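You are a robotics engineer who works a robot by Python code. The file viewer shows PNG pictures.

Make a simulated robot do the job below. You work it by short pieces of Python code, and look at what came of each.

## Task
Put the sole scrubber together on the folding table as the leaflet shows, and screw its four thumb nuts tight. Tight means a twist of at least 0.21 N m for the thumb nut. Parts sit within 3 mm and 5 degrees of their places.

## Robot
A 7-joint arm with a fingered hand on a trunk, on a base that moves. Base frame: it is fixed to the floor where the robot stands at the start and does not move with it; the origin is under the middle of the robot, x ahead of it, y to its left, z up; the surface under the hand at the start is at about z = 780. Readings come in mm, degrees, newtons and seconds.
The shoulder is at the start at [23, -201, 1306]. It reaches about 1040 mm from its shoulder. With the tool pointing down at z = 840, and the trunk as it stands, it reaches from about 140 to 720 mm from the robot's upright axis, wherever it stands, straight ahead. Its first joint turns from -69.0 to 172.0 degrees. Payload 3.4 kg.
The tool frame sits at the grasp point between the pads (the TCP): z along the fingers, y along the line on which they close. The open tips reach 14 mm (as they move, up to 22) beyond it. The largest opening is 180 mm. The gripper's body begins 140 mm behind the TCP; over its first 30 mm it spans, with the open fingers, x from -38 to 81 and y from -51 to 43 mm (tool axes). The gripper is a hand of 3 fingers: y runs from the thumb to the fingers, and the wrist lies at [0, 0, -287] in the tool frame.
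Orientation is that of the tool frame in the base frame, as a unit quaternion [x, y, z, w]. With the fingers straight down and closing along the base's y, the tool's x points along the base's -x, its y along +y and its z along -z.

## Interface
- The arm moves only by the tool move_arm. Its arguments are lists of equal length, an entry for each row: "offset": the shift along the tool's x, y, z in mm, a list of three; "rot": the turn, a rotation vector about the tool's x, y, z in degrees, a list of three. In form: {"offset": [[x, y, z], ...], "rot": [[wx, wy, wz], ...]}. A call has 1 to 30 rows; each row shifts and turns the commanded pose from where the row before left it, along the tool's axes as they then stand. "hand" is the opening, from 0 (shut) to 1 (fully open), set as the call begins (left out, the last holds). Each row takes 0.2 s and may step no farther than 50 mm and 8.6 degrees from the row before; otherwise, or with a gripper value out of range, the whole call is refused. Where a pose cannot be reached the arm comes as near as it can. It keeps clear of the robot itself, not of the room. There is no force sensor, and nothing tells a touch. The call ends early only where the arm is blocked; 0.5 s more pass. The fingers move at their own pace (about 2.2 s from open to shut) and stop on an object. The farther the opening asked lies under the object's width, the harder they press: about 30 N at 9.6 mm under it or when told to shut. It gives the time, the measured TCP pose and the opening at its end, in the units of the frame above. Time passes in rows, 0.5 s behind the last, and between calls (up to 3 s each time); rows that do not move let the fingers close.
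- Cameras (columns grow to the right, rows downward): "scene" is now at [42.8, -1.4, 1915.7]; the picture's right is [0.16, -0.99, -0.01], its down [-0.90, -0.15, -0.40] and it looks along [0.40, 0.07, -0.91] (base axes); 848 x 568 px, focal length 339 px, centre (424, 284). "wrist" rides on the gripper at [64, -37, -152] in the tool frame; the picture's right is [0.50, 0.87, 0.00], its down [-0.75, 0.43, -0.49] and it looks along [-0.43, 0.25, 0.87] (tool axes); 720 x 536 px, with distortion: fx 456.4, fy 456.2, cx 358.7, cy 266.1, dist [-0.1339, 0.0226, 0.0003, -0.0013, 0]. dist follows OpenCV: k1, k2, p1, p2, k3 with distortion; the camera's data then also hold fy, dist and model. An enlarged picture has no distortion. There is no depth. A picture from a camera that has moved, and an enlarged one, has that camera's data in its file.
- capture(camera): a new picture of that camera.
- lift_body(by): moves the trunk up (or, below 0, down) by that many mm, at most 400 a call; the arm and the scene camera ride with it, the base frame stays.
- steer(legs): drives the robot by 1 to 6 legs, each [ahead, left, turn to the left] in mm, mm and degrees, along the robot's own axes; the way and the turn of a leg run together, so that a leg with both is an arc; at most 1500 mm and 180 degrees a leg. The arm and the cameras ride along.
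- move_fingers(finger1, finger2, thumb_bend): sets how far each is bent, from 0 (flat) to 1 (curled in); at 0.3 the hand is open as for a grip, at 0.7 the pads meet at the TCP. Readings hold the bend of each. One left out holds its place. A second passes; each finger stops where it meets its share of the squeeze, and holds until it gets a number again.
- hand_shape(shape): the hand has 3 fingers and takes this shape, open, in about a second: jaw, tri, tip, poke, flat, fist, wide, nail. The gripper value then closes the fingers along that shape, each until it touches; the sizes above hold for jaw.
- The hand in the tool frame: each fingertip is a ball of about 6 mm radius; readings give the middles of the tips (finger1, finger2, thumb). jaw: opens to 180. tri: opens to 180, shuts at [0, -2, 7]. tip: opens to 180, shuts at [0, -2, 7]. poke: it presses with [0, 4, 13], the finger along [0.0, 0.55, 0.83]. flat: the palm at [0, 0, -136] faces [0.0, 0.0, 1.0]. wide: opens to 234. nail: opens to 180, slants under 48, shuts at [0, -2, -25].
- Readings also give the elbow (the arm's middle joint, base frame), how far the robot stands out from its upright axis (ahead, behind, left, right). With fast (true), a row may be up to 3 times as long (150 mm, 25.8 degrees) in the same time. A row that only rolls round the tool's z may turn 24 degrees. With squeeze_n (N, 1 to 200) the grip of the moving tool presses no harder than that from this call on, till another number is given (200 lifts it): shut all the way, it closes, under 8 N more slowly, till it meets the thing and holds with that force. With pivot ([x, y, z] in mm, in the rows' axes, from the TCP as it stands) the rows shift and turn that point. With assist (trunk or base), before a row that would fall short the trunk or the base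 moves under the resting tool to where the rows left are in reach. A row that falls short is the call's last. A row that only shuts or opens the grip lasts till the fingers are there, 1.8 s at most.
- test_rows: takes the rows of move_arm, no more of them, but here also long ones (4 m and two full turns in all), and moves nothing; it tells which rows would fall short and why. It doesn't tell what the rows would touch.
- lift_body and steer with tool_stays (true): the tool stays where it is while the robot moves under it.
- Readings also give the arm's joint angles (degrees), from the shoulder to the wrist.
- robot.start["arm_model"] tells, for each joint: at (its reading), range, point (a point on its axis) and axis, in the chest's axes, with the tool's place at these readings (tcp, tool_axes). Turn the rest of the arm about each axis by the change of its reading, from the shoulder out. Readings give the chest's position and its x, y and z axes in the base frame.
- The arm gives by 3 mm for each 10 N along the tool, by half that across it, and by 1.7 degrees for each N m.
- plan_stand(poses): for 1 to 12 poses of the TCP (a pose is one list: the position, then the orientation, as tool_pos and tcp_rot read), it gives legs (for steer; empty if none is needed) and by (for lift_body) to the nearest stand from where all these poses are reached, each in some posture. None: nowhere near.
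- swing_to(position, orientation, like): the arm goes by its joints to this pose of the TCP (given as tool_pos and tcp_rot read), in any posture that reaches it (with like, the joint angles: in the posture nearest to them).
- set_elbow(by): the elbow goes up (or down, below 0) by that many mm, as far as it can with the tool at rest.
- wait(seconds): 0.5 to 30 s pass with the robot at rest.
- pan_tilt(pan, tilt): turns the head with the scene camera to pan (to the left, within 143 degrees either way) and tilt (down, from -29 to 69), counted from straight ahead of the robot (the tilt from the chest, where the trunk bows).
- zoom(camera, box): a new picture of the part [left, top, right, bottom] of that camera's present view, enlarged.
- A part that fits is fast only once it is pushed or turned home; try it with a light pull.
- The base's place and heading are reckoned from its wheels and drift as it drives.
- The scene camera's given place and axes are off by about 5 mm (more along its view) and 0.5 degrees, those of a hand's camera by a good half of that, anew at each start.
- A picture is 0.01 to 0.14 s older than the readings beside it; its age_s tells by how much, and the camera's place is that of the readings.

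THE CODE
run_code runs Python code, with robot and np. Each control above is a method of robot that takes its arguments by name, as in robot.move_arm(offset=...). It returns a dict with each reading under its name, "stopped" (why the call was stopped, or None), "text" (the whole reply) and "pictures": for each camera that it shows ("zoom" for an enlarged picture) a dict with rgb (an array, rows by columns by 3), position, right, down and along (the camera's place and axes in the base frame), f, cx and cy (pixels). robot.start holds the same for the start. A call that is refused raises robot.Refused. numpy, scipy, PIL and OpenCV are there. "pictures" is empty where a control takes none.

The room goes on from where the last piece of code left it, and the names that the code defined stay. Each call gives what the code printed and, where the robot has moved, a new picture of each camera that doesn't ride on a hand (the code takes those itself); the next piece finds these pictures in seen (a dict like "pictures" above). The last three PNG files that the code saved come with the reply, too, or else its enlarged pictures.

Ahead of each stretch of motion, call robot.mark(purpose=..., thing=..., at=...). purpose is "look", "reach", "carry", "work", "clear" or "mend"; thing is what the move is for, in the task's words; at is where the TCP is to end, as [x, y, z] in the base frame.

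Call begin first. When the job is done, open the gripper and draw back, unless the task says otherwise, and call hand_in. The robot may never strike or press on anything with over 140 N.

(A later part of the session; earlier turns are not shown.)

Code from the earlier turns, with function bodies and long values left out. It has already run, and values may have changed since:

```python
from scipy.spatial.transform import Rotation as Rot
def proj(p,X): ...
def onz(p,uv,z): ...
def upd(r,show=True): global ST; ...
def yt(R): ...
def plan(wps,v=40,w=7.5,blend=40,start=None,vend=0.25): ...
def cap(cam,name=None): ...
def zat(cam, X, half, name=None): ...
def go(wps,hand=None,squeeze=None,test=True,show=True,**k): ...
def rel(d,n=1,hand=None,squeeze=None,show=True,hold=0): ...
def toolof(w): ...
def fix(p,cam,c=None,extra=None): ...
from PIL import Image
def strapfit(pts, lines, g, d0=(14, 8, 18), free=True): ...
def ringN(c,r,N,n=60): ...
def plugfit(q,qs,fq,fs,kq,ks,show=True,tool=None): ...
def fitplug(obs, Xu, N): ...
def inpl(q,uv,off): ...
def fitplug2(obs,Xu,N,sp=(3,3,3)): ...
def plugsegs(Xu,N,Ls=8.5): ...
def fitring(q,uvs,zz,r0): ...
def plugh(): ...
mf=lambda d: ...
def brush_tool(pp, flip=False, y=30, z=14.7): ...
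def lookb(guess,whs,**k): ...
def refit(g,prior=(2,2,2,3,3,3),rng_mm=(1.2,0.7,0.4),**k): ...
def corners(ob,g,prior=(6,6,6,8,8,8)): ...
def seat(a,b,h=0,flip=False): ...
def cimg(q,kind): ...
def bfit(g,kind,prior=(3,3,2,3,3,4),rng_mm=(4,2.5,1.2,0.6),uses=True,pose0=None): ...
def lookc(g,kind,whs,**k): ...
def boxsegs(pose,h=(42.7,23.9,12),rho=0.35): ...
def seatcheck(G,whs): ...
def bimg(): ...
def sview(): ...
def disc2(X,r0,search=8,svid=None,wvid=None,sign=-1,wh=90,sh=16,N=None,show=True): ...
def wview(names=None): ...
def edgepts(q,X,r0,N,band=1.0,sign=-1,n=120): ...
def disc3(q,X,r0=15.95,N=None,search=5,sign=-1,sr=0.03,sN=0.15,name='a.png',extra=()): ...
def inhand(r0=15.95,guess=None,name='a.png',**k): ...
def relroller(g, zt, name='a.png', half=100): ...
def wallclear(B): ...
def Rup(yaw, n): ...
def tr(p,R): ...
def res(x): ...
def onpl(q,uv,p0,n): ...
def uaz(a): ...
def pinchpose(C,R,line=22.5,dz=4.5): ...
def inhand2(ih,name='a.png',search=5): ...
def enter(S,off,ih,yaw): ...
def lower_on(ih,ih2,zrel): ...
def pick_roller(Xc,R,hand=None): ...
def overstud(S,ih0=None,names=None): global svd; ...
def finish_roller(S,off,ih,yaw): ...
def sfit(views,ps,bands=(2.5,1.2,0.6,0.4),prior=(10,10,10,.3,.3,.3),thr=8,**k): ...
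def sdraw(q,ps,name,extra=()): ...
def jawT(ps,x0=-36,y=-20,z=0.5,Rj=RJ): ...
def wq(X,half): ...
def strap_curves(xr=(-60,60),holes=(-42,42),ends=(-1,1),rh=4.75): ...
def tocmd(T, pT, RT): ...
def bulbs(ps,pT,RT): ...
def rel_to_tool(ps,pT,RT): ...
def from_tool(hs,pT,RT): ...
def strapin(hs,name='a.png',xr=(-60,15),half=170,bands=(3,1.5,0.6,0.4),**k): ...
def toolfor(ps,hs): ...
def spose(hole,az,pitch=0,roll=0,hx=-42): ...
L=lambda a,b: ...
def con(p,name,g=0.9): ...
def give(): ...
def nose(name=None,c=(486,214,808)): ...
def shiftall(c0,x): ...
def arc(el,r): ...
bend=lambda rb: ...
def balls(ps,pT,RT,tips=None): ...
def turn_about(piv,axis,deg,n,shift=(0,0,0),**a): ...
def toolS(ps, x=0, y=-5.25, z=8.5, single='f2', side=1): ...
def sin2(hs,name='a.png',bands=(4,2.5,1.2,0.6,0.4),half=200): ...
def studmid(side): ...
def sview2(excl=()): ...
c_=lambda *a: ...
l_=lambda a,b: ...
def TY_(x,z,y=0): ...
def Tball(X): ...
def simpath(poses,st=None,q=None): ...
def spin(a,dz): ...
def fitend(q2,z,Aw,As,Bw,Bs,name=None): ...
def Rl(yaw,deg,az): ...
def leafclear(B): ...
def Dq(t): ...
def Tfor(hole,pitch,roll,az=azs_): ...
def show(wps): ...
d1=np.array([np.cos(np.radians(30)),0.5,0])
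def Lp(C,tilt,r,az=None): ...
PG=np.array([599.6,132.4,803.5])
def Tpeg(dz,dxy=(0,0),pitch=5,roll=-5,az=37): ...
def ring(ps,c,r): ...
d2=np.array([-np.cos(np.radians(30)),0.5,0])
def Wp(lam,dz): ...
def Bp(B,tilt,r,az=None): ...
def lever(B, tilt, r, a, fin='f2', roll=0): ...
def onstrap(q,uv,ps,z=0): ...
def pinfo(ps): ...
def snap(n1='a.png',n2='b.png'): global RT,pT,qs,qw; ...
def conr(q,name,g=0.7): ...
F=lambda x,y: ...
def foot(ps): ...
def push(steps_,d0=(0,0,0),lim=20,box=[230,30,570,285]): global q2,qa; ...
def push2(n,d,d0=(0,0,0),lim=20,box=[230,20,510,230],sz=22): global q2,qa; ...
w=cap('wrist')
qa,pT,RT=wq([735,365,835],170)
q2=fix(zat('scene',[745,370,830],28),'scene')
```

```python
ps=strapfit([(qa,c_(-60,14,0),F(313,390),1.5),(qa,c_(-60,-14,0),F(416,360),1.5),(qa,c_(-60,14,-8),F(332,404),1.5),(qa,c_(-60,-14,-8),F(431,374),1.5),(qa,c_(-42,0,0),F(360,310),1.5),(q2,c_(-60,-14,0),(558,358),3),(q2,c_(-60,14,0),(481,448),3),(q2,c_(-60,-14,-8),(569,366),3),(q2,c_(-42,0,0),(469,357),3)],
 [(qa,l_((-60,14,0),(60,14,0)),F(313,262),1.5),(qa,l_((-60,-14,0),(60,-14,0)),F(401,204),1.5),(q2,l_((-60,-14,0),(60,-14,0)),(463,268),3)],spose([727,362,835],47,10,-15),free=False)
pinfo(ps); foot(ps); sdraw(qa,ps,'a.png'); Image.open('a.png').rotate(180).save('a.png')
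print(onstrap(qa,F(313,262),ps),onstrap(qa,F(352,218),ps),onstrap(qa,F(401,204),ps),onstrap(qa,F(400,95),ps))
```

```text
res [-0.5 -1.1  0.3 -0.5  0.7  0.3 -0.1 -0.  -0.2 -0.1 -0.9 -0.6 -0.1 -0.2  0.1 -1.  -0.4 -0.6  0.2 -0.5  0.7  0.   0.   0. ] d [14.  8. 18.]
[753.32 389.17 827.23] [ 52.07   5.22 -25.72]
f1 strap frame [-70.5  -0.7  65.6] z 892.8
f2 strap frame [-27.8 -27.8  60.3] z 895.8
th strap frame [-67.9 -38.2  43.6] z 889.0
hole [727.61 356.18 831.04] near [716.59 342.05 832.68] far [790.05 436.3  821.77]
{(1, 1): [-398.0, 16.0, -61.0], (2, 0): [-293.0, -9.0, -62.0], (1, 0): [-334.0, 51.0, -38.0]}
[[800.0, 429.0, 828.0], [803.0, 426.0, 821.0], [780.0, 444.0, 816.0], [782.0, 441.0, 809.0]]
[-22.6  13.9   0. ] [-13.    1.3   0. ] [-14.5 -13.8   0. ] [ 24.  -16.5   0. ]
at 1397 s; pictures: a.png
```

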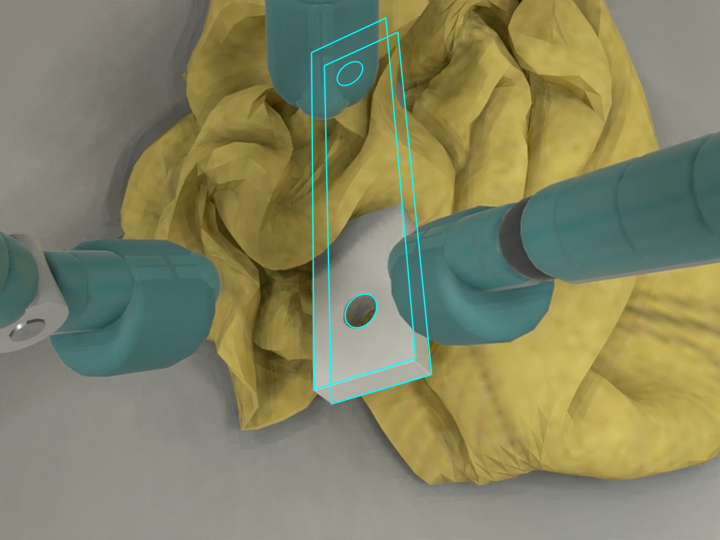

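```python
def alignR(ps,n,single_dir):
    # tool z = -n; f2's radial direction as near as can be to single_dir
    n=np.array(n,float)/np.linalg.norm(n); u=single_dir-n*(n@single_dir); u/=np.linalg.norm(u)
    A=np.stack([d2,np.cross([0,0,1.],d2),[0,0,1.]],1); Bm=np.stack([u,np.cross(-n,u),-n],1)
    return Rot.from_matrix(Bm@np.linalg.inv(A))
print(ps[1].apply([0,0,1]))
Rg=alignR(ps,(-0.26,0.16,0.95),ps[1].apply([0,1,0]))
Cg=ps[0]+ps[1].apply([-35.5,-10,-3]); pg=Cg-Rg.apply([0,0,7])
tips=[d1*20+[0,0,7],d2*30+[0,0,7],np.array([0,-20,7.])]
balls(ps,pg,Rg,tips); print(yt(Rg))
hs=rel_to_tool(ps,pg,Rg)
W=[(pg+Rg.apply([0,0,-30]),Rg),(pg,Rg)]
for H_,az_,pit,rol in (((715,310,890),60,10,-25),((750,280,980),90,0,-50),((800,285,1090),120,-8,-78)):
    W.append(toolfor(spose(H_,az_,pit,rol),hs))
simpath(W)
```

```text
[-0.29  0.33  0.9 ]
f1 strap frame [-52.5 -19.9  -6.5] z 834.8
f2 strap frame [-36.   19.7   1.1] z 822.9
th strap frame [-18.1 -19.9  -2.3] z 835.5
(114.92, [-9.34, -15.17, -0.0])
[730. 361. 867.] (114.92, [-9.34, -15.17, -0.0]) [  90.  -10. -115.   57.  -95.   72.   47.] 0.0 {'right': (678, 'upper'), 'left': (-5, 'wrist'), 'far': (207, 'cam'), 'table': (196, 'hand')}
[738. 356. 839.] (114.92, [-9.34, -15.17, -0.0]) [  88.  -11. -116.   54.  -96.   70.   45.] 0.1 {'right': (679, 'upper'), 'left': (-1, 'wrist'), 'far': (199, 'cam'), 'table': (168, 'hand')}
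[726. 312. 897.] (123.49, [-10.84, -13.37, -0.0]) [  95.   -4. -114.   66.  -93.   74.   38.] 0.2 {'right': (665, 'upper'), 'left': (36, 'wrist'), 'far': (198, 'cam'), 'table': (227, 'hand')}
[754. 286. 991.] (153.61, [7.56, -41.89, 0.0]) [ 110.   10. -120.  103. -124.   58.   46.] 0.0 {'right': (622, 'elbow'), 'left': (135, 'wrist'), 'far': (247, 'cam'), 'table': (284, 'hand')}
[ 797.  288. 1102.] (-179.83, [46.02, -54.69, 0.0]) [  97.   38. -104.  115. -164.   36.   34.] 0.3 {'right': (446, 'elbow'), 'left': (220, 'hand'), 'far': (243, 'cam'), 'table': (327, 'hand')}
at 1397 s; pictures: none, as the robot has not moved
```

```python
def sideR(zdir,right):
    # tool z along zdir; thumb minus f1 along 'right' (as near as can be)
    z=np.array(zdir,float)/np.linalg.norm(zdir); r_=np.array(right,float); r_-=z*(z@r_); r_/=np.linalg.norm(r_)
    e=(np.array([0,-1.,0])-d1); e/=np.linalg.norm(e)
    return Rot.from_matrix(np.stack([r_,np.cross(z,r_),z],1)@np.linalg.inv(np.stack([e,np.cross([0,0,1.],e),[0,0,1.]],1)))
lam=np.radians(45)
Rg=sideR(ps[1].apply([np.sin(lam),0,-np.cos(lam)]),ps[1].apply([0,-1,0]))
Cg=ps[0]+ps[1].apply([-43,0,-4]); pg=Cg-Rg.apply(-d2*11.5+[0,0,7])
balls(ps,pg,Rg,[d1*23+[0,0,7],d2*60+[0,0,7],np.array([0,-23,7.])]); balls(ps,pg,Rg,[d1*33+[0,0,7],d2*60+[0,0,7],np.array([0,-33,7.])]); print(yt(Rg))
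Re=sideR([0,0.98,-0.17],[0,0.17,0.98])
W=[(pg+Rg.apply([0,0,-30]),Rg),(pg,Rg),((715,300,890),sideR([0.5,0.6,-0.6],[0.5,-0.2,0.8])),((760,250,980),sideR([0.15,0.93,-0.3],[0.1,0.25,0.95])),((790,230,1090),Re)]
simpath(W)
```

```text
f1 strap frame [-43.   19.9  -4. ] z 818.9
f2 strap frame [ 7.6 -0.  46.6] z 868.3
th strap frame [-43.  -19.9  -4. ] z 836.2
f1 strap frame [-46.5  28.6  -7.5] z 812.3
f2 strap frame [ 7.6 -0.  46.6] z 868.3
th strap frame [-46.5 -28.6  -7.5] z 837.0
(33.83, [20.5, -40.82, 0.0])
[707. 351. 860.] (33.83, [20.5, -40.82, 0.0]) [  83.   12. -111.  102. -152.   60.  172.] 0.2 {'right': (609, 'elbow'), 'left': (113, 'hand'), 'far': (331, 'elbow'), 'table': (118, 'cam')}
[726. 361. 839.] (33.83, [20.5, -40.82, 0.0]) [  82.   10. -111.   96. -153.   56.  171.] 0.1 {'right': (622, 'elbow'), 'left': (102, 'hand'), 'far': (317, 'hand'), 'table': (97, 'cam')}
[715 300 890] (75.36, [40.31, -33.59, 0.0]) [  94.   26. -122.  108. -164.   29.  150.] 0.3 {'right': (514, 'elbow'), 'left': (210, 'hand'), 'far': (280, 'cam'), 'table': (143, 'cam')}
[760 250 980] (137.41, [71.41, -11.52, 0.0]) [  92.   36. -120.   83. -164.  -34.   98.] 0.3 {'right': (451, 'elbow'), 'left': (308, 'hand'), 'far': (127, 'cam'), 'table': (202, 'hand')}
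[ 790  230 1090] (150.0, [80.16, -0.0, 0.0]) [  97.   34. -118.   70. -164.  -57.  101.] 0.2 {'right': (464, 'elbow'), 'left': (332, 'hand'), 'far': (70, 'cam'), 'table': (290, 'hand')}
at 1397 s; pictures: none, as the robot has not moved
```

```python
def sideF(zdir,right):
    z=np.array(zdir,float)/np.linalg.norm(zdir); r_=np.array(right,float); r_-=z*(z@r_); r_/=np.linalg.norm(r_)
    return Rot.from_matrix(np.stack([r_,np.cross(z,r_),z],1))   # f1 (tool +x) on the right
lam=np.radians(35)
Rg=sideF(ps[1].apply([np.sin(lam),0,-np.cos(lam)]),ps[1].apply([0,-1,0]))
Cg=ps[0]+ps[1].apply([-43,0,-4]); pg=Cg-Rg.apply([0,11.5,7])
balls(ps,pg,Rg,[d1*23+[0,0,7],d2*23+[0,0,7],np.array([0,-40,7.])]); print(yt(Rg))
def edge(az,lean): z=-(uaz(az)*np.sin(np.radians(lean))+np.array([0,0,np.cos(np.radians(lean))])); return sideF(z,[0,0,1])
for tail in ([((745,310,920),edge(185,45)),((800,300,1020),edge(180,60)),((830,300,1100),edge(180,72))],[((740,300,930),Rl(170,20,220)),((780,270,1020),Rl(230,25,290)),((790,260,1100),edge(290,70))]):
    simpath([(pg+Rg.apply([0,0,-30]),Rg),(pg,Rg)]+tail); print()
```

```text
f1 strap frame [-43.  -19.9  -4. ] z 836.2
f2 strap frame [-43.   19.9  -4. ] z 818.9
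th strap frame [-0.8 -0.  25.5] z 850.2
(151.35, [11.05, -36.45, 0.0])
[710. 357. 862.] (151.35, [11.05, -36.45, 0.0]) [ 102.   -6. -129.   93. -128.   50.   63.] 0.0 {'right': (669, 'upper'), 'left': (68, 'wrist'), 'far': (277, 'cam'), 'table': (164, 'hand')}
[728. 362. 838.] (151.35, [11.05, -36.45, 0.0]) [  99.   -7. -130.   87. -129.   48.   61.] 0.1 {'right': (672, 'upper'), 'left': (64, 'wrist'), 'far': (260, 'cam'), 'table': (140, 'hand')}
[745 310 920] (-175.0, [3.92, -44.83, 0.0]) [ 115.  -12. -137.   96. -124.   51.   37.] 0.0 {'right': (681, 'upper'), 'left': (72, 'wrist'), 'far': (282, 'cam'), 'table': (209, 'hand')}
[ 800  300 1020] (180.0, [-0.0, -60.0, -0.0]) [ 121.  -13. -136.   97. -129.   61.   44.] 0.0 {'right': (683, 'upper'), 'left': (62, 'wrist'), 'far': (264, 'cam'), 'table': (275, 'hand')}
[ 830  300 1100] (180.0, [-0.0, -72.0, -0.0]) [ 126.  -15. -137.   98. -134.   67.   48.] 0.3 {'right': (685, 'upper'), 'left': (59, 'wrist'), 'far': (262, 'cam'), 'table': (323, 'hand')}

[710. 357. 862.] (151.35, [11.05, -36.45, 0.0]) [ 102.   -6. -129.   93. -128.   50.   63.] 0.0 {'right': (669, 'upper'), 'left': (68, 'wrist'), 'far': (277, 'cam'), 'table': (164, 'hand')}
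[728. 362. 838.] (151.35, [11.05, -36.45, 0.0]) [  99.   -7. -130.   87. -129.   48.   61.] 0.1 {'right': (672, 'upper'), 'left': (64, 'wrist'), 'far': (260, 'cam'), 'table': (140, 'hand')}
[740 300 930] (170.0, [12.86, -15.32, 0.0]) [ 106.   11. -127.   83.  -79.   41.  -11.] 0.0 {'right': (613, 'elbow'), 'left': (130, 'cam'), 'far': (185, 'cam'), 'table': (257, 'hand')}
[ 780  270 1020] (-130.0, [23.49, 8.55, 0.0]) [  94.   17. -106.   55.  -53.   73. -109.] 0.1 {'right': (581, 'elbow'), 'left': (136, 'cam'), 'far': (66, 'wrist'), 'table': (342, 'hand')}
[ 790  260 1100] (-70.0, [65.78, 23.94, 0.0]) [  67.   13.  -45.   33.  -65.   98. -172.] 47.0 {'right': (596, 'elbow'), 'left': (281, 'hand'), 'far': (27, 'wrist'), 'table': (302, 'wrist')}
at 1397 s; pictures: none, as the robot has not moved
```

```python
robot.mark(purpose='reach',thing='second strap',at=pg.round().tolist())
r=upd(robot.move_fingers(finger1=0.585,finger2=0.585,thumb_bend=0.53),False)
go([((712,345,900),Rl(90,15,215)),(pg+Rg.apply([0,0,-40]),Rg),(pg,Rg)],v=22,w=8,blend=15,squeeze=25)
pinfo(ps)
qa,pT,RT=wq(ps[0]+ps[1].apply([-35,0,0]),120); sdraw(qa,ps,'a.png')
q2=fix(zat('scene',[735,365,830],22),'scene'); sdraw(q2,ps,'b.png')
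```

```text
t 1402.4 stop None pos [726.5, 364.0, 836.4] yaw/tilt (151.46, [11.2, -36.45, 0.0]) gap 52.1 bend [0.58, 0.58, 0.53] 
  tips [[29.3, 15.7, 7.3], [-29.9, 16.7, 7.2], [-0.6, -43.2, 7.1]] 
  q [95.9, -4.5, -126.0, 86.9, -130.1, 51.3, 56.5] elb [553.8, 50.0, 1308.5] base [145.9, 193.8, 0.4] chest [155.3, 191.9, 1293.2]
  cmd [727.87 362.4  838.12] (151.35, [11.05, -36.45, 0.0]) meas-cmd [-1.37  1.6  -1.72] [ 0.08 -0.03  0.13]
[753.32 389.17 827.23] [ 52.07   5.22 -25.72]
f1 strap frame [-45.6 -26.7  -7.3] z 836.4
f2 strap frame [-46.6  32.5  -7.8] z 810.5
th strap frame [ 2.4  3.2 26.8] z 849.6
hole [727.61 356.18 831.04] near [716.59 342.05 832.68] far [790.05 436.3  821.77]
{(1, 1): [-398.0, 16.0, -61.0], (2, 0): [-293.0, -9.0, -62.0], (1, 0): [-334.0, 51.0, -38.0]}
at 1403 s; pictures: scene, a.png, b.png
```

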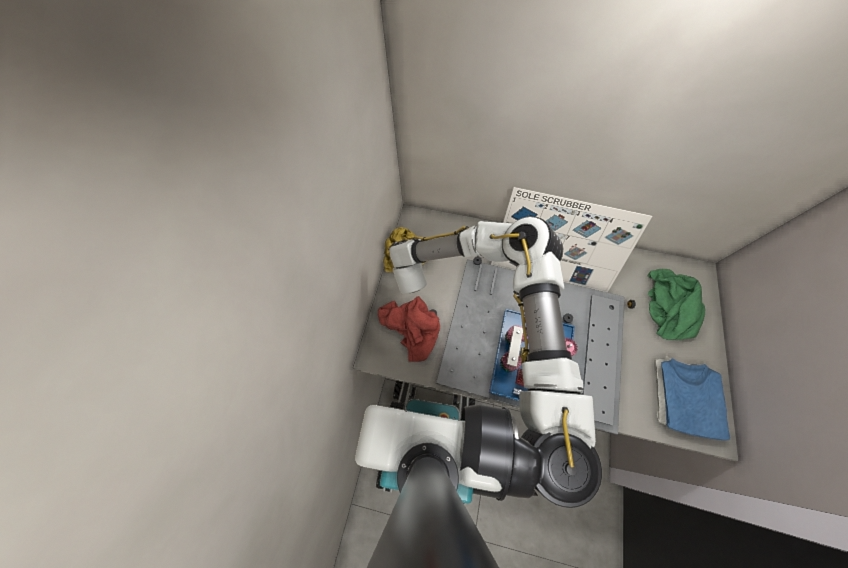

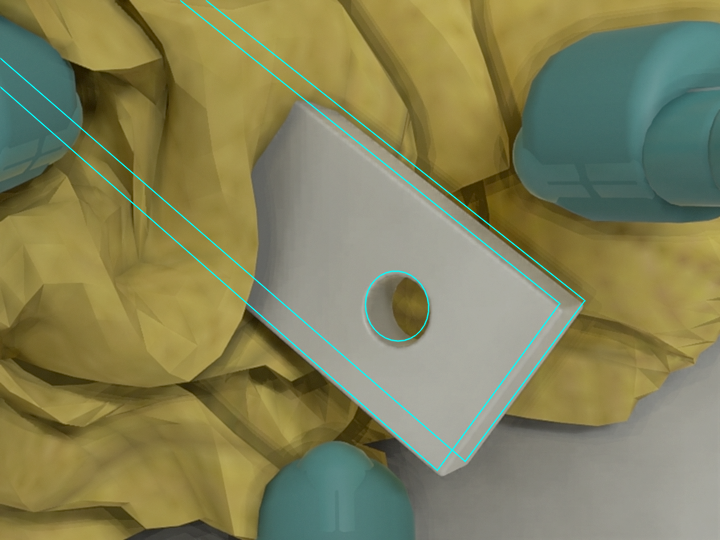

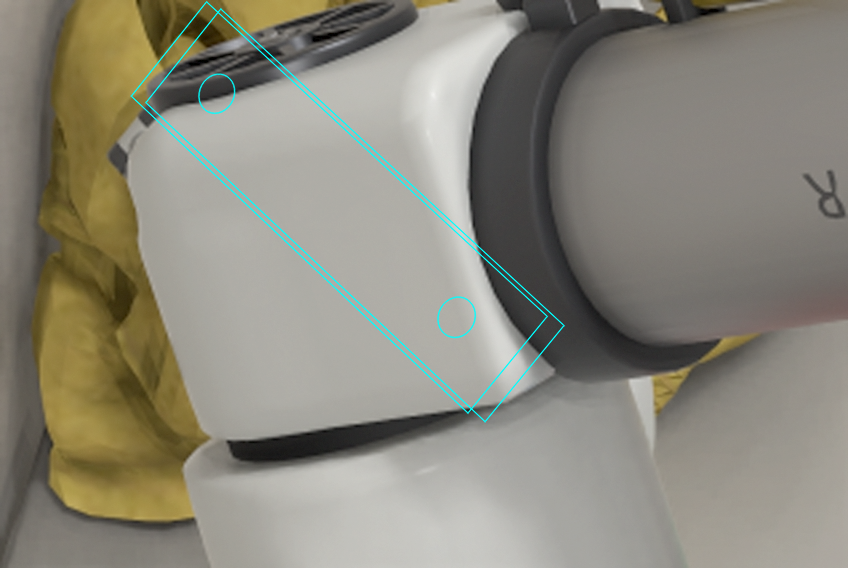

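```python
rel(ps[1].apply([0,-2.5,0]),1,show=False)
r=upd(robot.move_fingers(finger1=0.665,finger2=0.665)); pinfo(ps)
robot.mark(purpose='mend',thing='second strap caught in the yellow shirt',at=[800,300,1000])
go([((728,335,875),edge(192,42)),((750,310,930),edge(185,52)),((800,300,1000),edge(180,65))],v=14,w=4,blend=15)
w=cap('wrist'); con(w,'a.png',0.8)
```

```text
t 1404.3 stop None pos [730.4, 361.3, 837.3] yaw/tilt (151.34, [11.16, -36.46, 0.0]) gap 40.3 bend [0.64, 0.64, 0.53] 
  tips [[18.4, 8.5, 8.3], [-18.1, 7.4, 9.5], [-0.6, -43.2, 7.1]] 
  q [96.1, -4.2, -126.0, 87.0, -130.0, 51.0, 56.3] elb [554.1, 47.8, 1311.2] base [145.9, 193.8, 0.4] chest [155.1, 191.9, 1293.1]
[753.32 389.17 827.23] [ 52.07   5.22 -25.72]
f1 strap frame [-39.  -20.5  -5.2] z 835.0
f2 strap frame [-37.4  16.   -5.5] z 818.8
th strap frame [ 2.6 -1.5 25.5] z 850.5
hole [727.61 356.18 831.04] near [716.59 342.05 832.68] far [790.05 436.3  821.77]
{(1, 1): [-398.0, 16.0, -61.0], (2, 0): [-293.0, -9.0, -62.0], (1, 0): [-334.0, 51.0, -38.0]}
t 1409.8 stop None pos [799.0, 300.2, 999.8] yaw/tilt (180.0, [-0.12, -65.19, -0.0]) gap 41.9 bend [0.64, 0.63, 0.53] 
  tips [[17.4, 10.0, 8.7], [-18.1, 10.8, 9.4], [-0.6, -43.2, 7.1]] 
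  q [109.1, -7.9, -129.0, 97.3, -141.8, 75.5, 39.4] elb [536.8, 70.9, 1399.1] base [145.9, 193.8, 0.4] chest [155.4, 191.6, 1297.8]
  cmd [ 800.  300. 1000.] (-180.0, [-0.0, -65.0, -0.0]) meas-cmd [-1.   0.2 -0.2] [-0.1  -0.19 -0.06]
at 1410 s; pictures: scene, a.png
```

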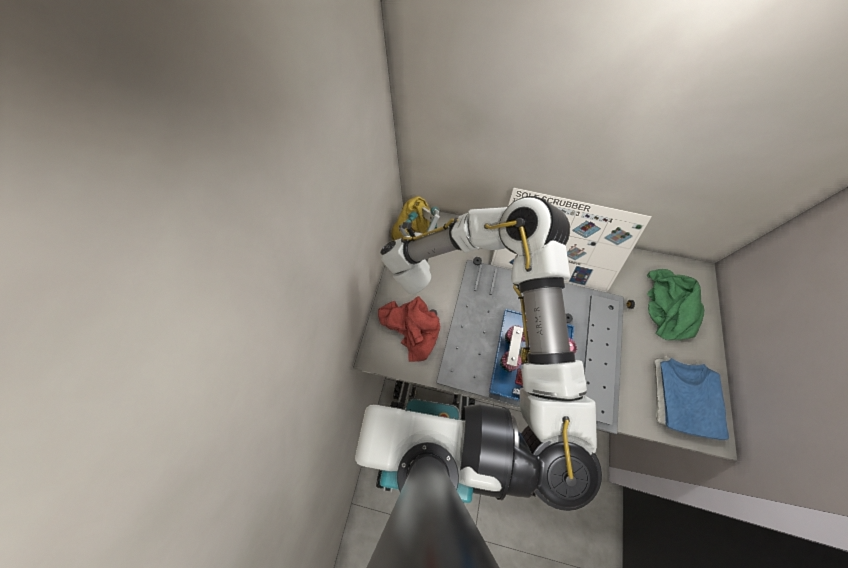

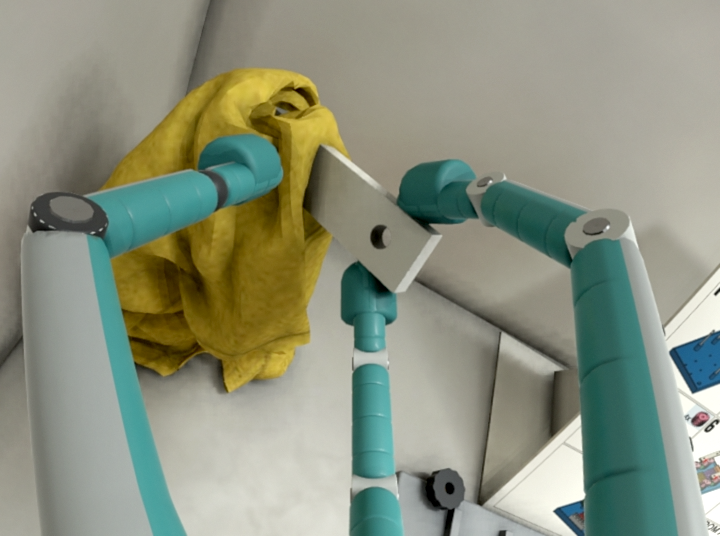

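```python
qa=fix(robot.zoom(camera='wrist',box=[180,50,460,260])['pictures']['zoom'],'wrist'); con(qa,'a.png',0.7)
qb=fix(robot.zoom(camera='wrist',box=[235,65,345,148])['pictures']['zoom'],'wrist'); con(qb,'w.png',0.7)
q2=fix(zat('scene',[835,335,990],25),'scene'); con(q2,'b.png',0.7)
```

```text
at 1410 s; pictures: a.png, w.png, b.png
```

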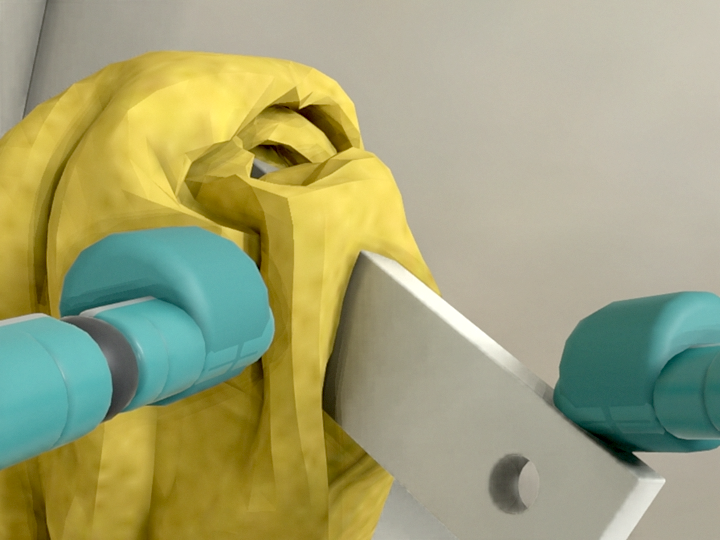

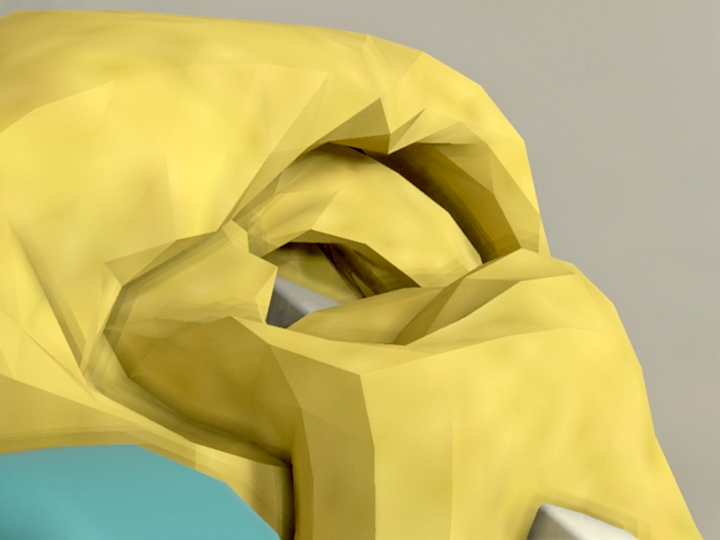

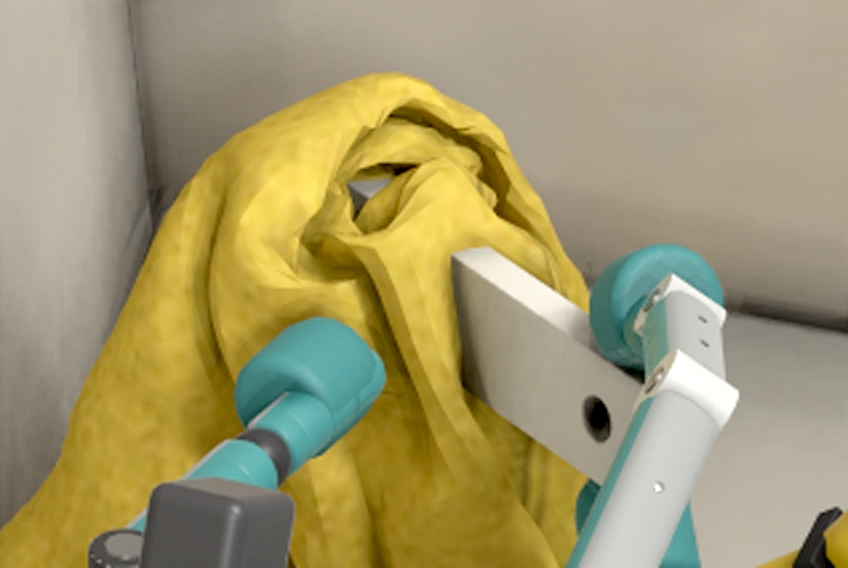

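```python
wp=[((795,290,1050),edge(185,45)),((785,280,1090),Rl(175,15,200))]
simpath(wp)
go(wp,v=16,w=5,blend=15)
w=cap('wrist'); con(w,'a.png',0.8)
q2=fix(zat('scene',[790,300,980],40),'scene'); con(q2,'b.png',0.7)
```

```text
[ 795  290 1050] (-175.0, [3.92, -44.83, 0.0]) [ 119.    5. -124.   95. -115.   55.    9.] 0.0 {'right': (647, 'upper'), 'left': (97, 'cam'), 'far': (231, 'cam'), 'table': (339, 'hand')}
[ 785  280 1090] (175.0, [5.13, -14.1, 0.0]) [ 113.   12. -114.   72.  -72.   67.  -29.] 0.0 {'right': (613, 'elbow'), 'left': (117, 'cam'), 'far': (139, 'cam'), 'table': (421, 'hand')}
t 1413.4 stop None pos [785.6, 281.5, 1089.2] yaw/tilt (175.14, [5.37, -14.38, 0.0]) gap 41.8 bend [0.64, 0.63, 0.53] 
  tips [[17.4, 10.0, 8.7], [-18.1, 10.8, 9.4], [-0.6, -43.2, 7.1]] 
  q [112.1, 10.8, -112.3, 71.1, -73.5, 68.2, -28.3] elb [536.6, -50.9, 1422.5] base [145.9, 193.8, 0.4] chest [157.0, 191.2, 1294.5]
  cmd [ 785.  280. 1090.] (175.0, [5.13, -14.1, 0.0]) meas-cmd [ 0.6  1.5 -0.8] [ 0.21 -0.3   0.15]
at 1414 s; pictures: scene, a.png, b.png
```

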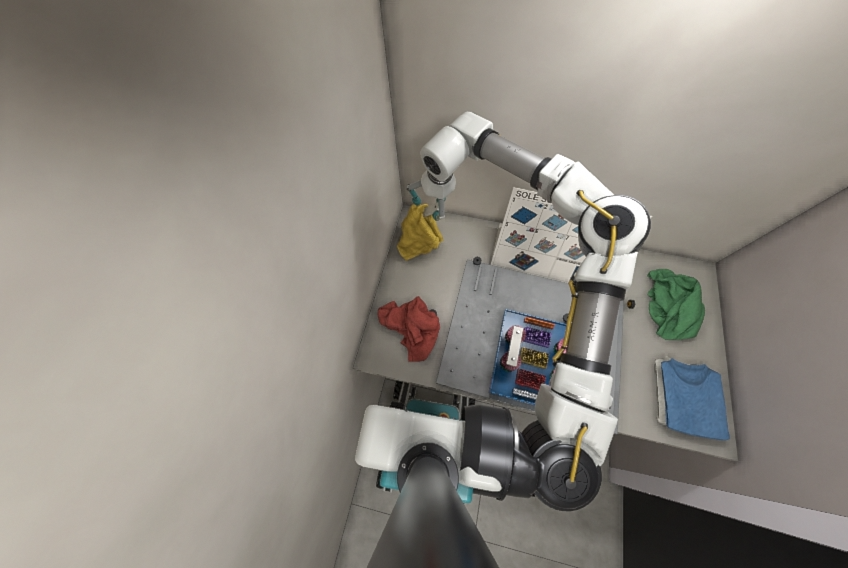

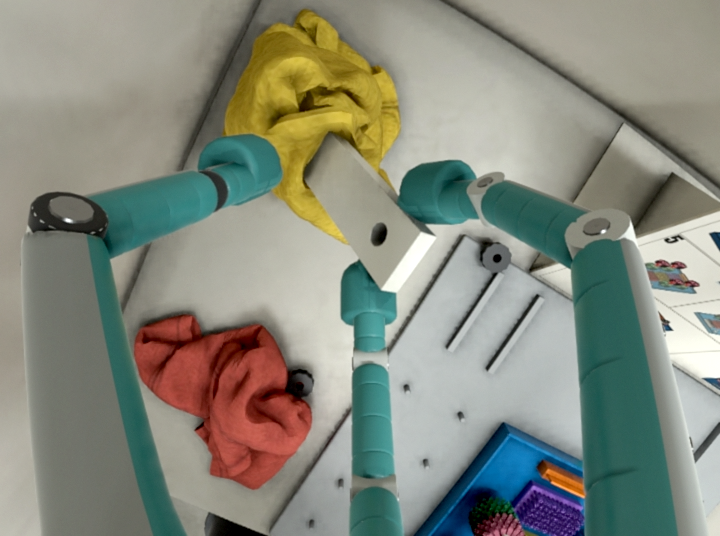

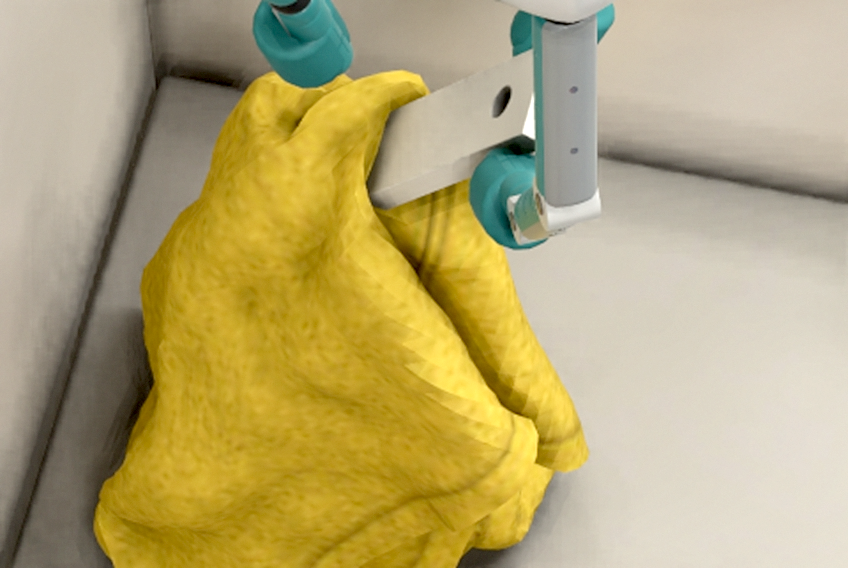

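```python
wp=[((780,290,1110),Rl(100,5,250)),((780,300,1110),Rl(30,20,290)),((785,310,1110),Rl(20,50,290))]
simpath(wp)
go(wp,v=20,w=7.5,blend=15)
w=cap('wrist'); conr(w,'a.png',0.8)
q2=fix(zat('scene',[785,310,1020],40),'scene'); con(q2,'b.png',0.7)
```

```text
[ 780  290 1110] (100.0, [4.7, -1.71, 0.0]) [ 112.    5. -116.   55.  -57.   79.   33.] 0.2 {'right': (647, 'upper'), 'left': (124, 'hand'), 'far': (109, 'wrist'), 'table': (446, 'hand')}
[ 780  300 1110] (30.0, [18.79, 6.84, 0.0]) [ 108.    9. -118.   52.  -41.   76.   93.] 0.0 {'right': (628, 'elbow'), 'left': (152, 'hand'), 'far': (75, 'wrist'), 'table': (436, 'cam')}
[ 785  310 1110] (20.0, [46.98, 17.1, 0.0]) [  94.   17. -108.   49.  -25.   75.   88.] 0.0 {'right': (577, 'elbow'), 'left': (205, 'hand'), 'far': (45, 'wrist'), 'table': (374, 'cam')}
t 1420.5 stop None pos [785.2, 310.7, 1110.4] yaw/tilt (20.19, [46.74, 17.45, 0.0]) gap 41.8 bend [0.64, 0.63, 0.53] 
  tips [[17.4, 10.0, 8.7], [-18.1, 10.8, 9.4], [-0.6, -43.2, 7.1]] 
  q [93.5, 16.0, -107.0, 47.5, -26.2, 75.9, 88.6] elb [550.1, -81.6, 1302.8] base [145.9, 193.8, 0.4] chest [156.7, 190.3, 1295.6]
  cmd [ 785.  310. 1110.] (20.0, [46.98, 17.1, 0.0]) meas-cmd [0.2 0.7 0.4] [-0.18  0.16  0.29]
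at 1422 s; pictures: scene, a.png, b.png
```

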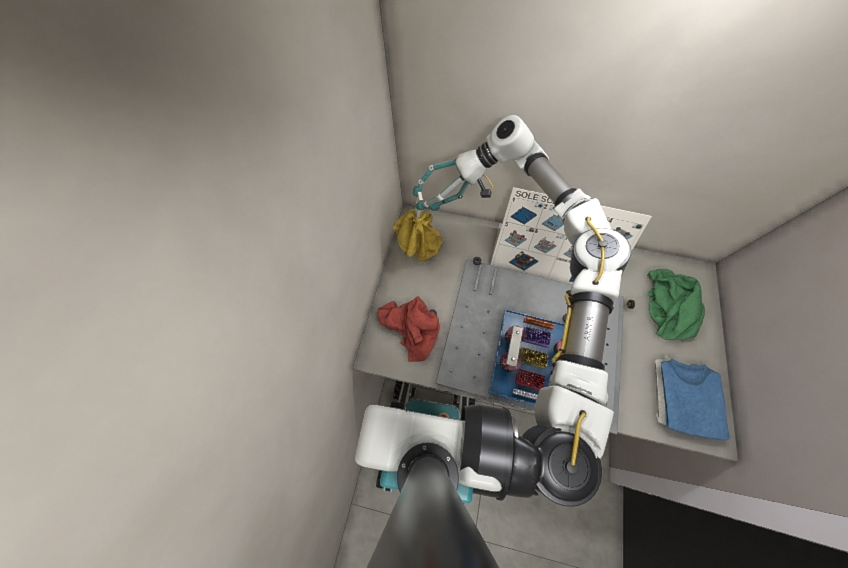

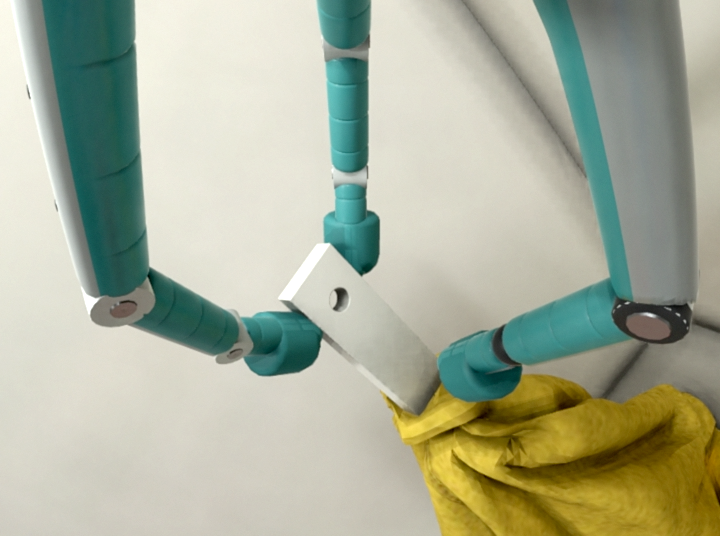

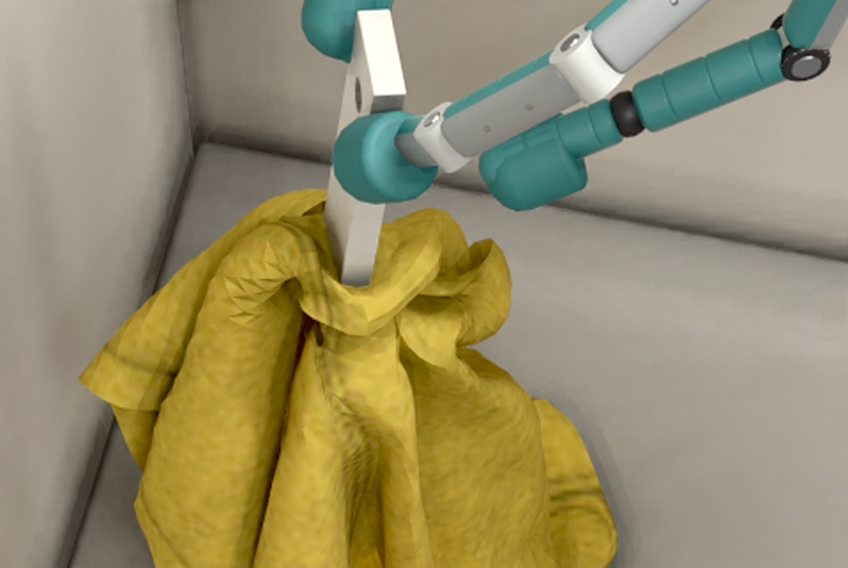

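```python
qa=fix(robot.zoom(camera='wrist',box=[150,20,370,185])['pictures']['zoom'],'wrist'); conr(qa,'a.png',0.7)
q2=fix(zat('scene',[785,308,1030],14),'scene'); con(q2,'b.png',0.7)
```

```text
at 1422 s; pictures: a.png, b.png
```

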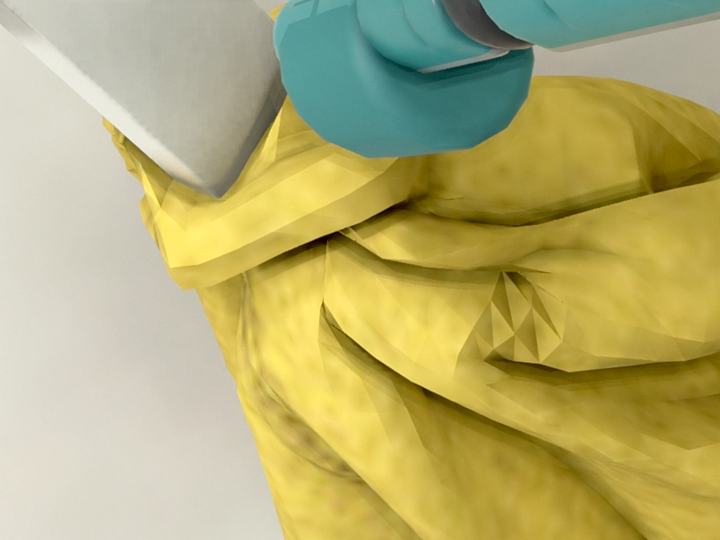

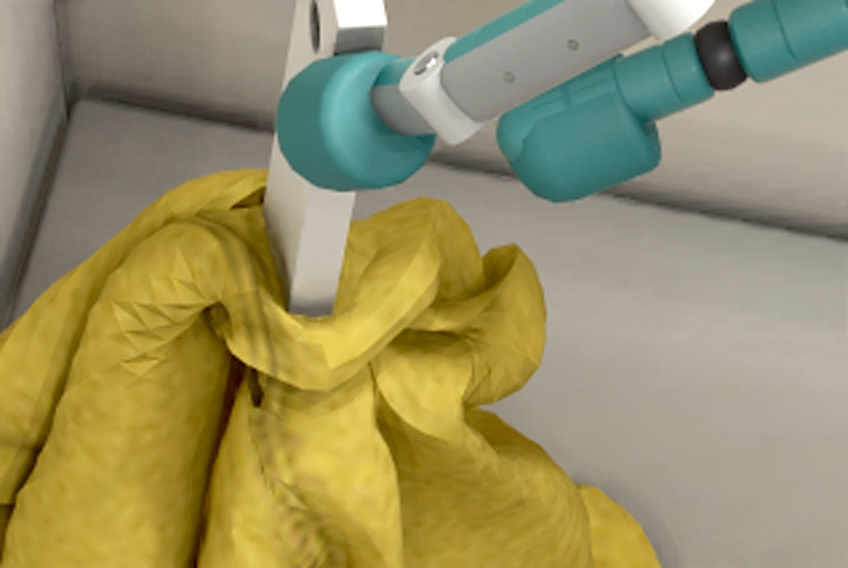

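```python
w_=cap('wrist'); pT,RT=toolof(w_); wf=fix(w_,'wrist')
g=(pT+RT.apply([0,-30,30]),RT*Rot.from_matrix(np.stack([[0,-np.cos(0.7),np.sin(0.7)],[-1,0,0],np.cross([0,-np.cos(0.7),np.sin(0.7)],[-1,0,0])],1)))
p1=strapfit([(wf,c_(-60,14,0),F(330,245),1),(wf,c_(-60,-14,0),F(290,302),1),(wf,c_(-60,-14,-8),F(279,299),1),(wf,c_(-60,14,-8),F(319,243),1),(wf,c_(-42,0,0),F(340,299),1)],
 [(wf,l_((-60,-14,0),(60,-14,0)),F(418,414),1),(wf,l_((-60,14,0),(60,14,0)),F(438,356),1)],g,free=False)
q_,pT,RT=wq(p1[0]+p1[1].apply([-30,0,0]),130)
p2=sfit([(q_,0.12)],p1,xr=(-60,0),holes=(-42,),ends=(-1,),bands=(1.5,0.8,0.5),prior=(3,3,3,.1,.1,.1))
sdraw(q_,p2,'a.png'); balls(p1,pT,RT); balls(p2,pT,RT); hs=rel_to_tool(p2,pT,RT); print(hs[0],hs[1].as_matrix().round(2))
s_=fix(zat('scene',[598,133,803],14),'scene'); con(s_,'b.png'); print(proj(s_,PG))
```

```text
res [-0.5  1.3  0.4  0.3 -0.1 -0.2 -0.1 -0.4  0.4 -0.9  0.8 -0.5  0.   0.   0. ] d [14.  8. 18.]
strap [ 781.66  322.91 1068.98] yaw/pitch/roll [105.   83.2 174.3] n [51] med 0.39
f1 strap frame [-45.1 -19.9  -1.8] z 1112.3
f2 strap frame [-43.5  15.4  -5.4] z 1112.3
th strap frame [-11.4  -0.5  38.8] z 1072.5
f1 strap frame [-43.1 -17.4  -6.2] z 1112.3
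f2 strap frame [-42.6  18.1  -7. ] z 1112.3
th strap frame [-7.5 -0.2 33.8] z 1072.5
[ -0.63 -23.78  35.73] [[-0.01 -1.   -0.01]
 [-0.69  0.01 -0.73]
 [ 0.73 -0.01 -0.69]]
[428.44 276.33]
at 1422 s; pictures: a.png, b.png
```

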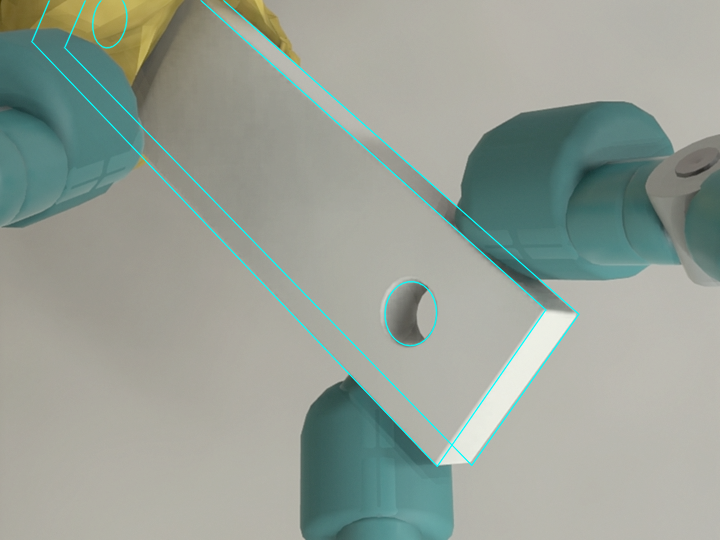

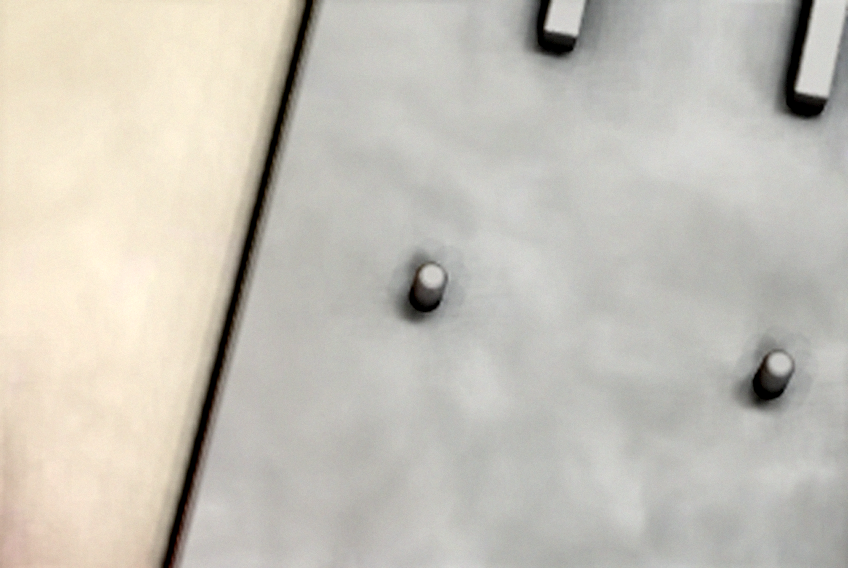

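```python
PG=onz(s_,(431,276),803.5); print(PG)
def hp(H,az,pit): return toolfor(spose(H,az,pit,0),hs)
wp=[((780,300,1105),Rl(60,15,290)),((765,290,1060),Rl(140,5,270)),hp((715,265,960),72,42),hp((650,200,880),74,22),hp(PG+[0,0,30],75,8)]
simpath(wp+[hp(PG+[0,0,-3],75,5)])
off,rot,out=plan(wp,v=25,w=7.5,blend=20); print(len(off)); print(robot.test_rows(offset=off[:30],rot=rot[:30])['text'][:200])
```

```text
[599.76 131.86 803.5 ]
[ 780  300 1105] (60.0, [14.1, 5.13, 0.0]) [ 108.    7. -116.   51.  -48.   79.   66.] 0.0 {'right': (641, 'elbow'), 'left': (139, 'hand'), 'far': (80, 'wrist'), 'table': (433, 'cam')}
[ 765  290 1060] (140.0, [5.0, -0.0, 0.0]) [ 106.    7. -112.   59.  -63.   77.   -4.] 0.2 {'right': (643, 'elbow'), 'left': (125, 'hand'), 'far': (108, 'cam'), 'table': (396, 'hand')}
[717. 269. 966.] (161.15, [4.39, -1.75, 0.0]) [ 102.   13. -115.   75.  -72.   67.  -14.] 0.0 {'right': (604, 'elbow'), 'left': (146, 'cam'), 'far': (162, 'cam'), 'table': (302, 'hand')}
[651. 202. 887.] (163.1, [23.67, -7.12, 0.0]) [  94.   38. -117.  100.  -86.   40.  -15.] 0.0 {'right': (443, 'elbow'), 'left': (271, 'cam'), 'far': (237, 'cam'), 'table': (209, 'hand')}
[600. 132. 841.] (164.06, [37.31, -10.34, 0.0]) [  79.   58. -116.  106.  -78.   23.  -43.] 0.2 {'right': (336, 'elbow'), 'left': (380, 'hand'), 'far': (291, 'cam'), 'table': (141, 'hand')}
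[600. 132. 808.] (164.05, [40.21, -11.12, 0.0]) [  70.   58. -112.  102.  -70.   19.  -57.] 0.0 {'right': (335, 'elbow'), 'left': (387, 'hand'), 'far': (292, 'cam'), 'table': (103, 'hand')}
33
every row is in reach
fingertips at the last pose, as now bent (base frame): [[635.0, 152.0, 845.0], [602.0, 161.0, 845.0], [631.0, 199.0, 877.0]]
at 1422 s; pictures: scene
```

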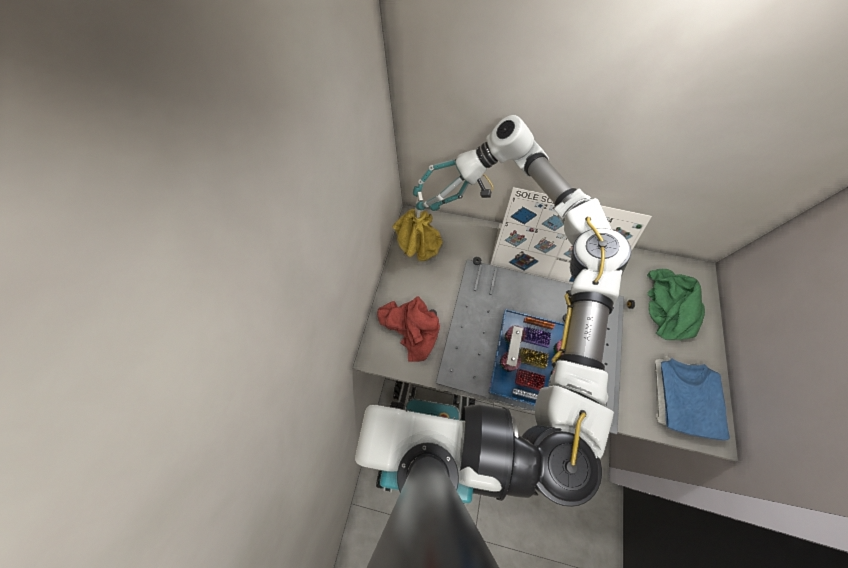

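```python
robot.mark(purpose='mend',thing='second strap onto a mat peg',at=wp[-1][0].round().tolist())
go(wp,v=25,w=7.5,blend=20)
w_=cap('wrist'); pT,RT=toolof(w_); g=from_tool(hs,pT,RT)
q_,pT,RT=wq(g[0]+g[1].apply([-30,0,-10]),150); g=from_tool(hs,pT,RT)
qs=fix(zat('scene',[610,165,820],24),'scene')
ps=sfit([(q_,0.12),(qs,0.3)],g,xr=(-60,0),holes=(-42,),ends=(-1,),bands=(3,1.5,0.8,0.5),prior=(3,3,3,.1,.1,.1))
sdraw(q_,ps,'a.png'); sdraw(qs,ps,'b.png'); pinfo(ps); print(proj(q_,PG),proj(qs,PG))
```

```text
t 1429.2 stop None pos [600.1, 133.2, 841.5] yaw/tilt (164.29, [37.04, -10.18, 0.0]) gap 42.2 bend [0.64, 0.63, 0.53] 
  tips [[17.4, 10.0, 8.7], [-18.1, 10.8, 9.4], [-0.6, -43.2, 7.1]] 
  q [78.9, 56.6, -116.1, 105.9, -80.0, 23.7, -40.6] elb [402.5, -310.2, 1238.4] base [145.9, 193.7, 0.4] chest [154.7, 185.8, 1300.3]
  cmd [600.03 132.5  840.66] (164.06, [37.31, -10.34, 0.0]) meas-cmd [0.07 0.7  0.84] [-0.31  0.02  0.21]
strap [610.01 170.79 821.46] yaw/pitch/roll [74.4 18.5 -0.1] n [98, 44] med 0.29
[610.01 170.79 821.46] [74.4  18.48 -0.14]
f1 strap frame [-41.4 -17.9  -6.6] z 828.4
f2 strap frame [-41.3  17.6  -7.4] z 827.5
th strap frame [-13.7  -0.2  39. ] z 862.8
hole [599.3  132.42 834.78] near [594.71 115.98 840.48] far [625.32 225.6  802.45]
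{(1, 1): [-115.0, 63.0, -59.0], (2, 0): [-31.0, 1.0, -31.0], (1, 0): [-44.0, 76.0, -35.0]}
[447.8  297.94] [564.31 377.31]
at 1429 s; pictures: scene, a.png, b.png
```

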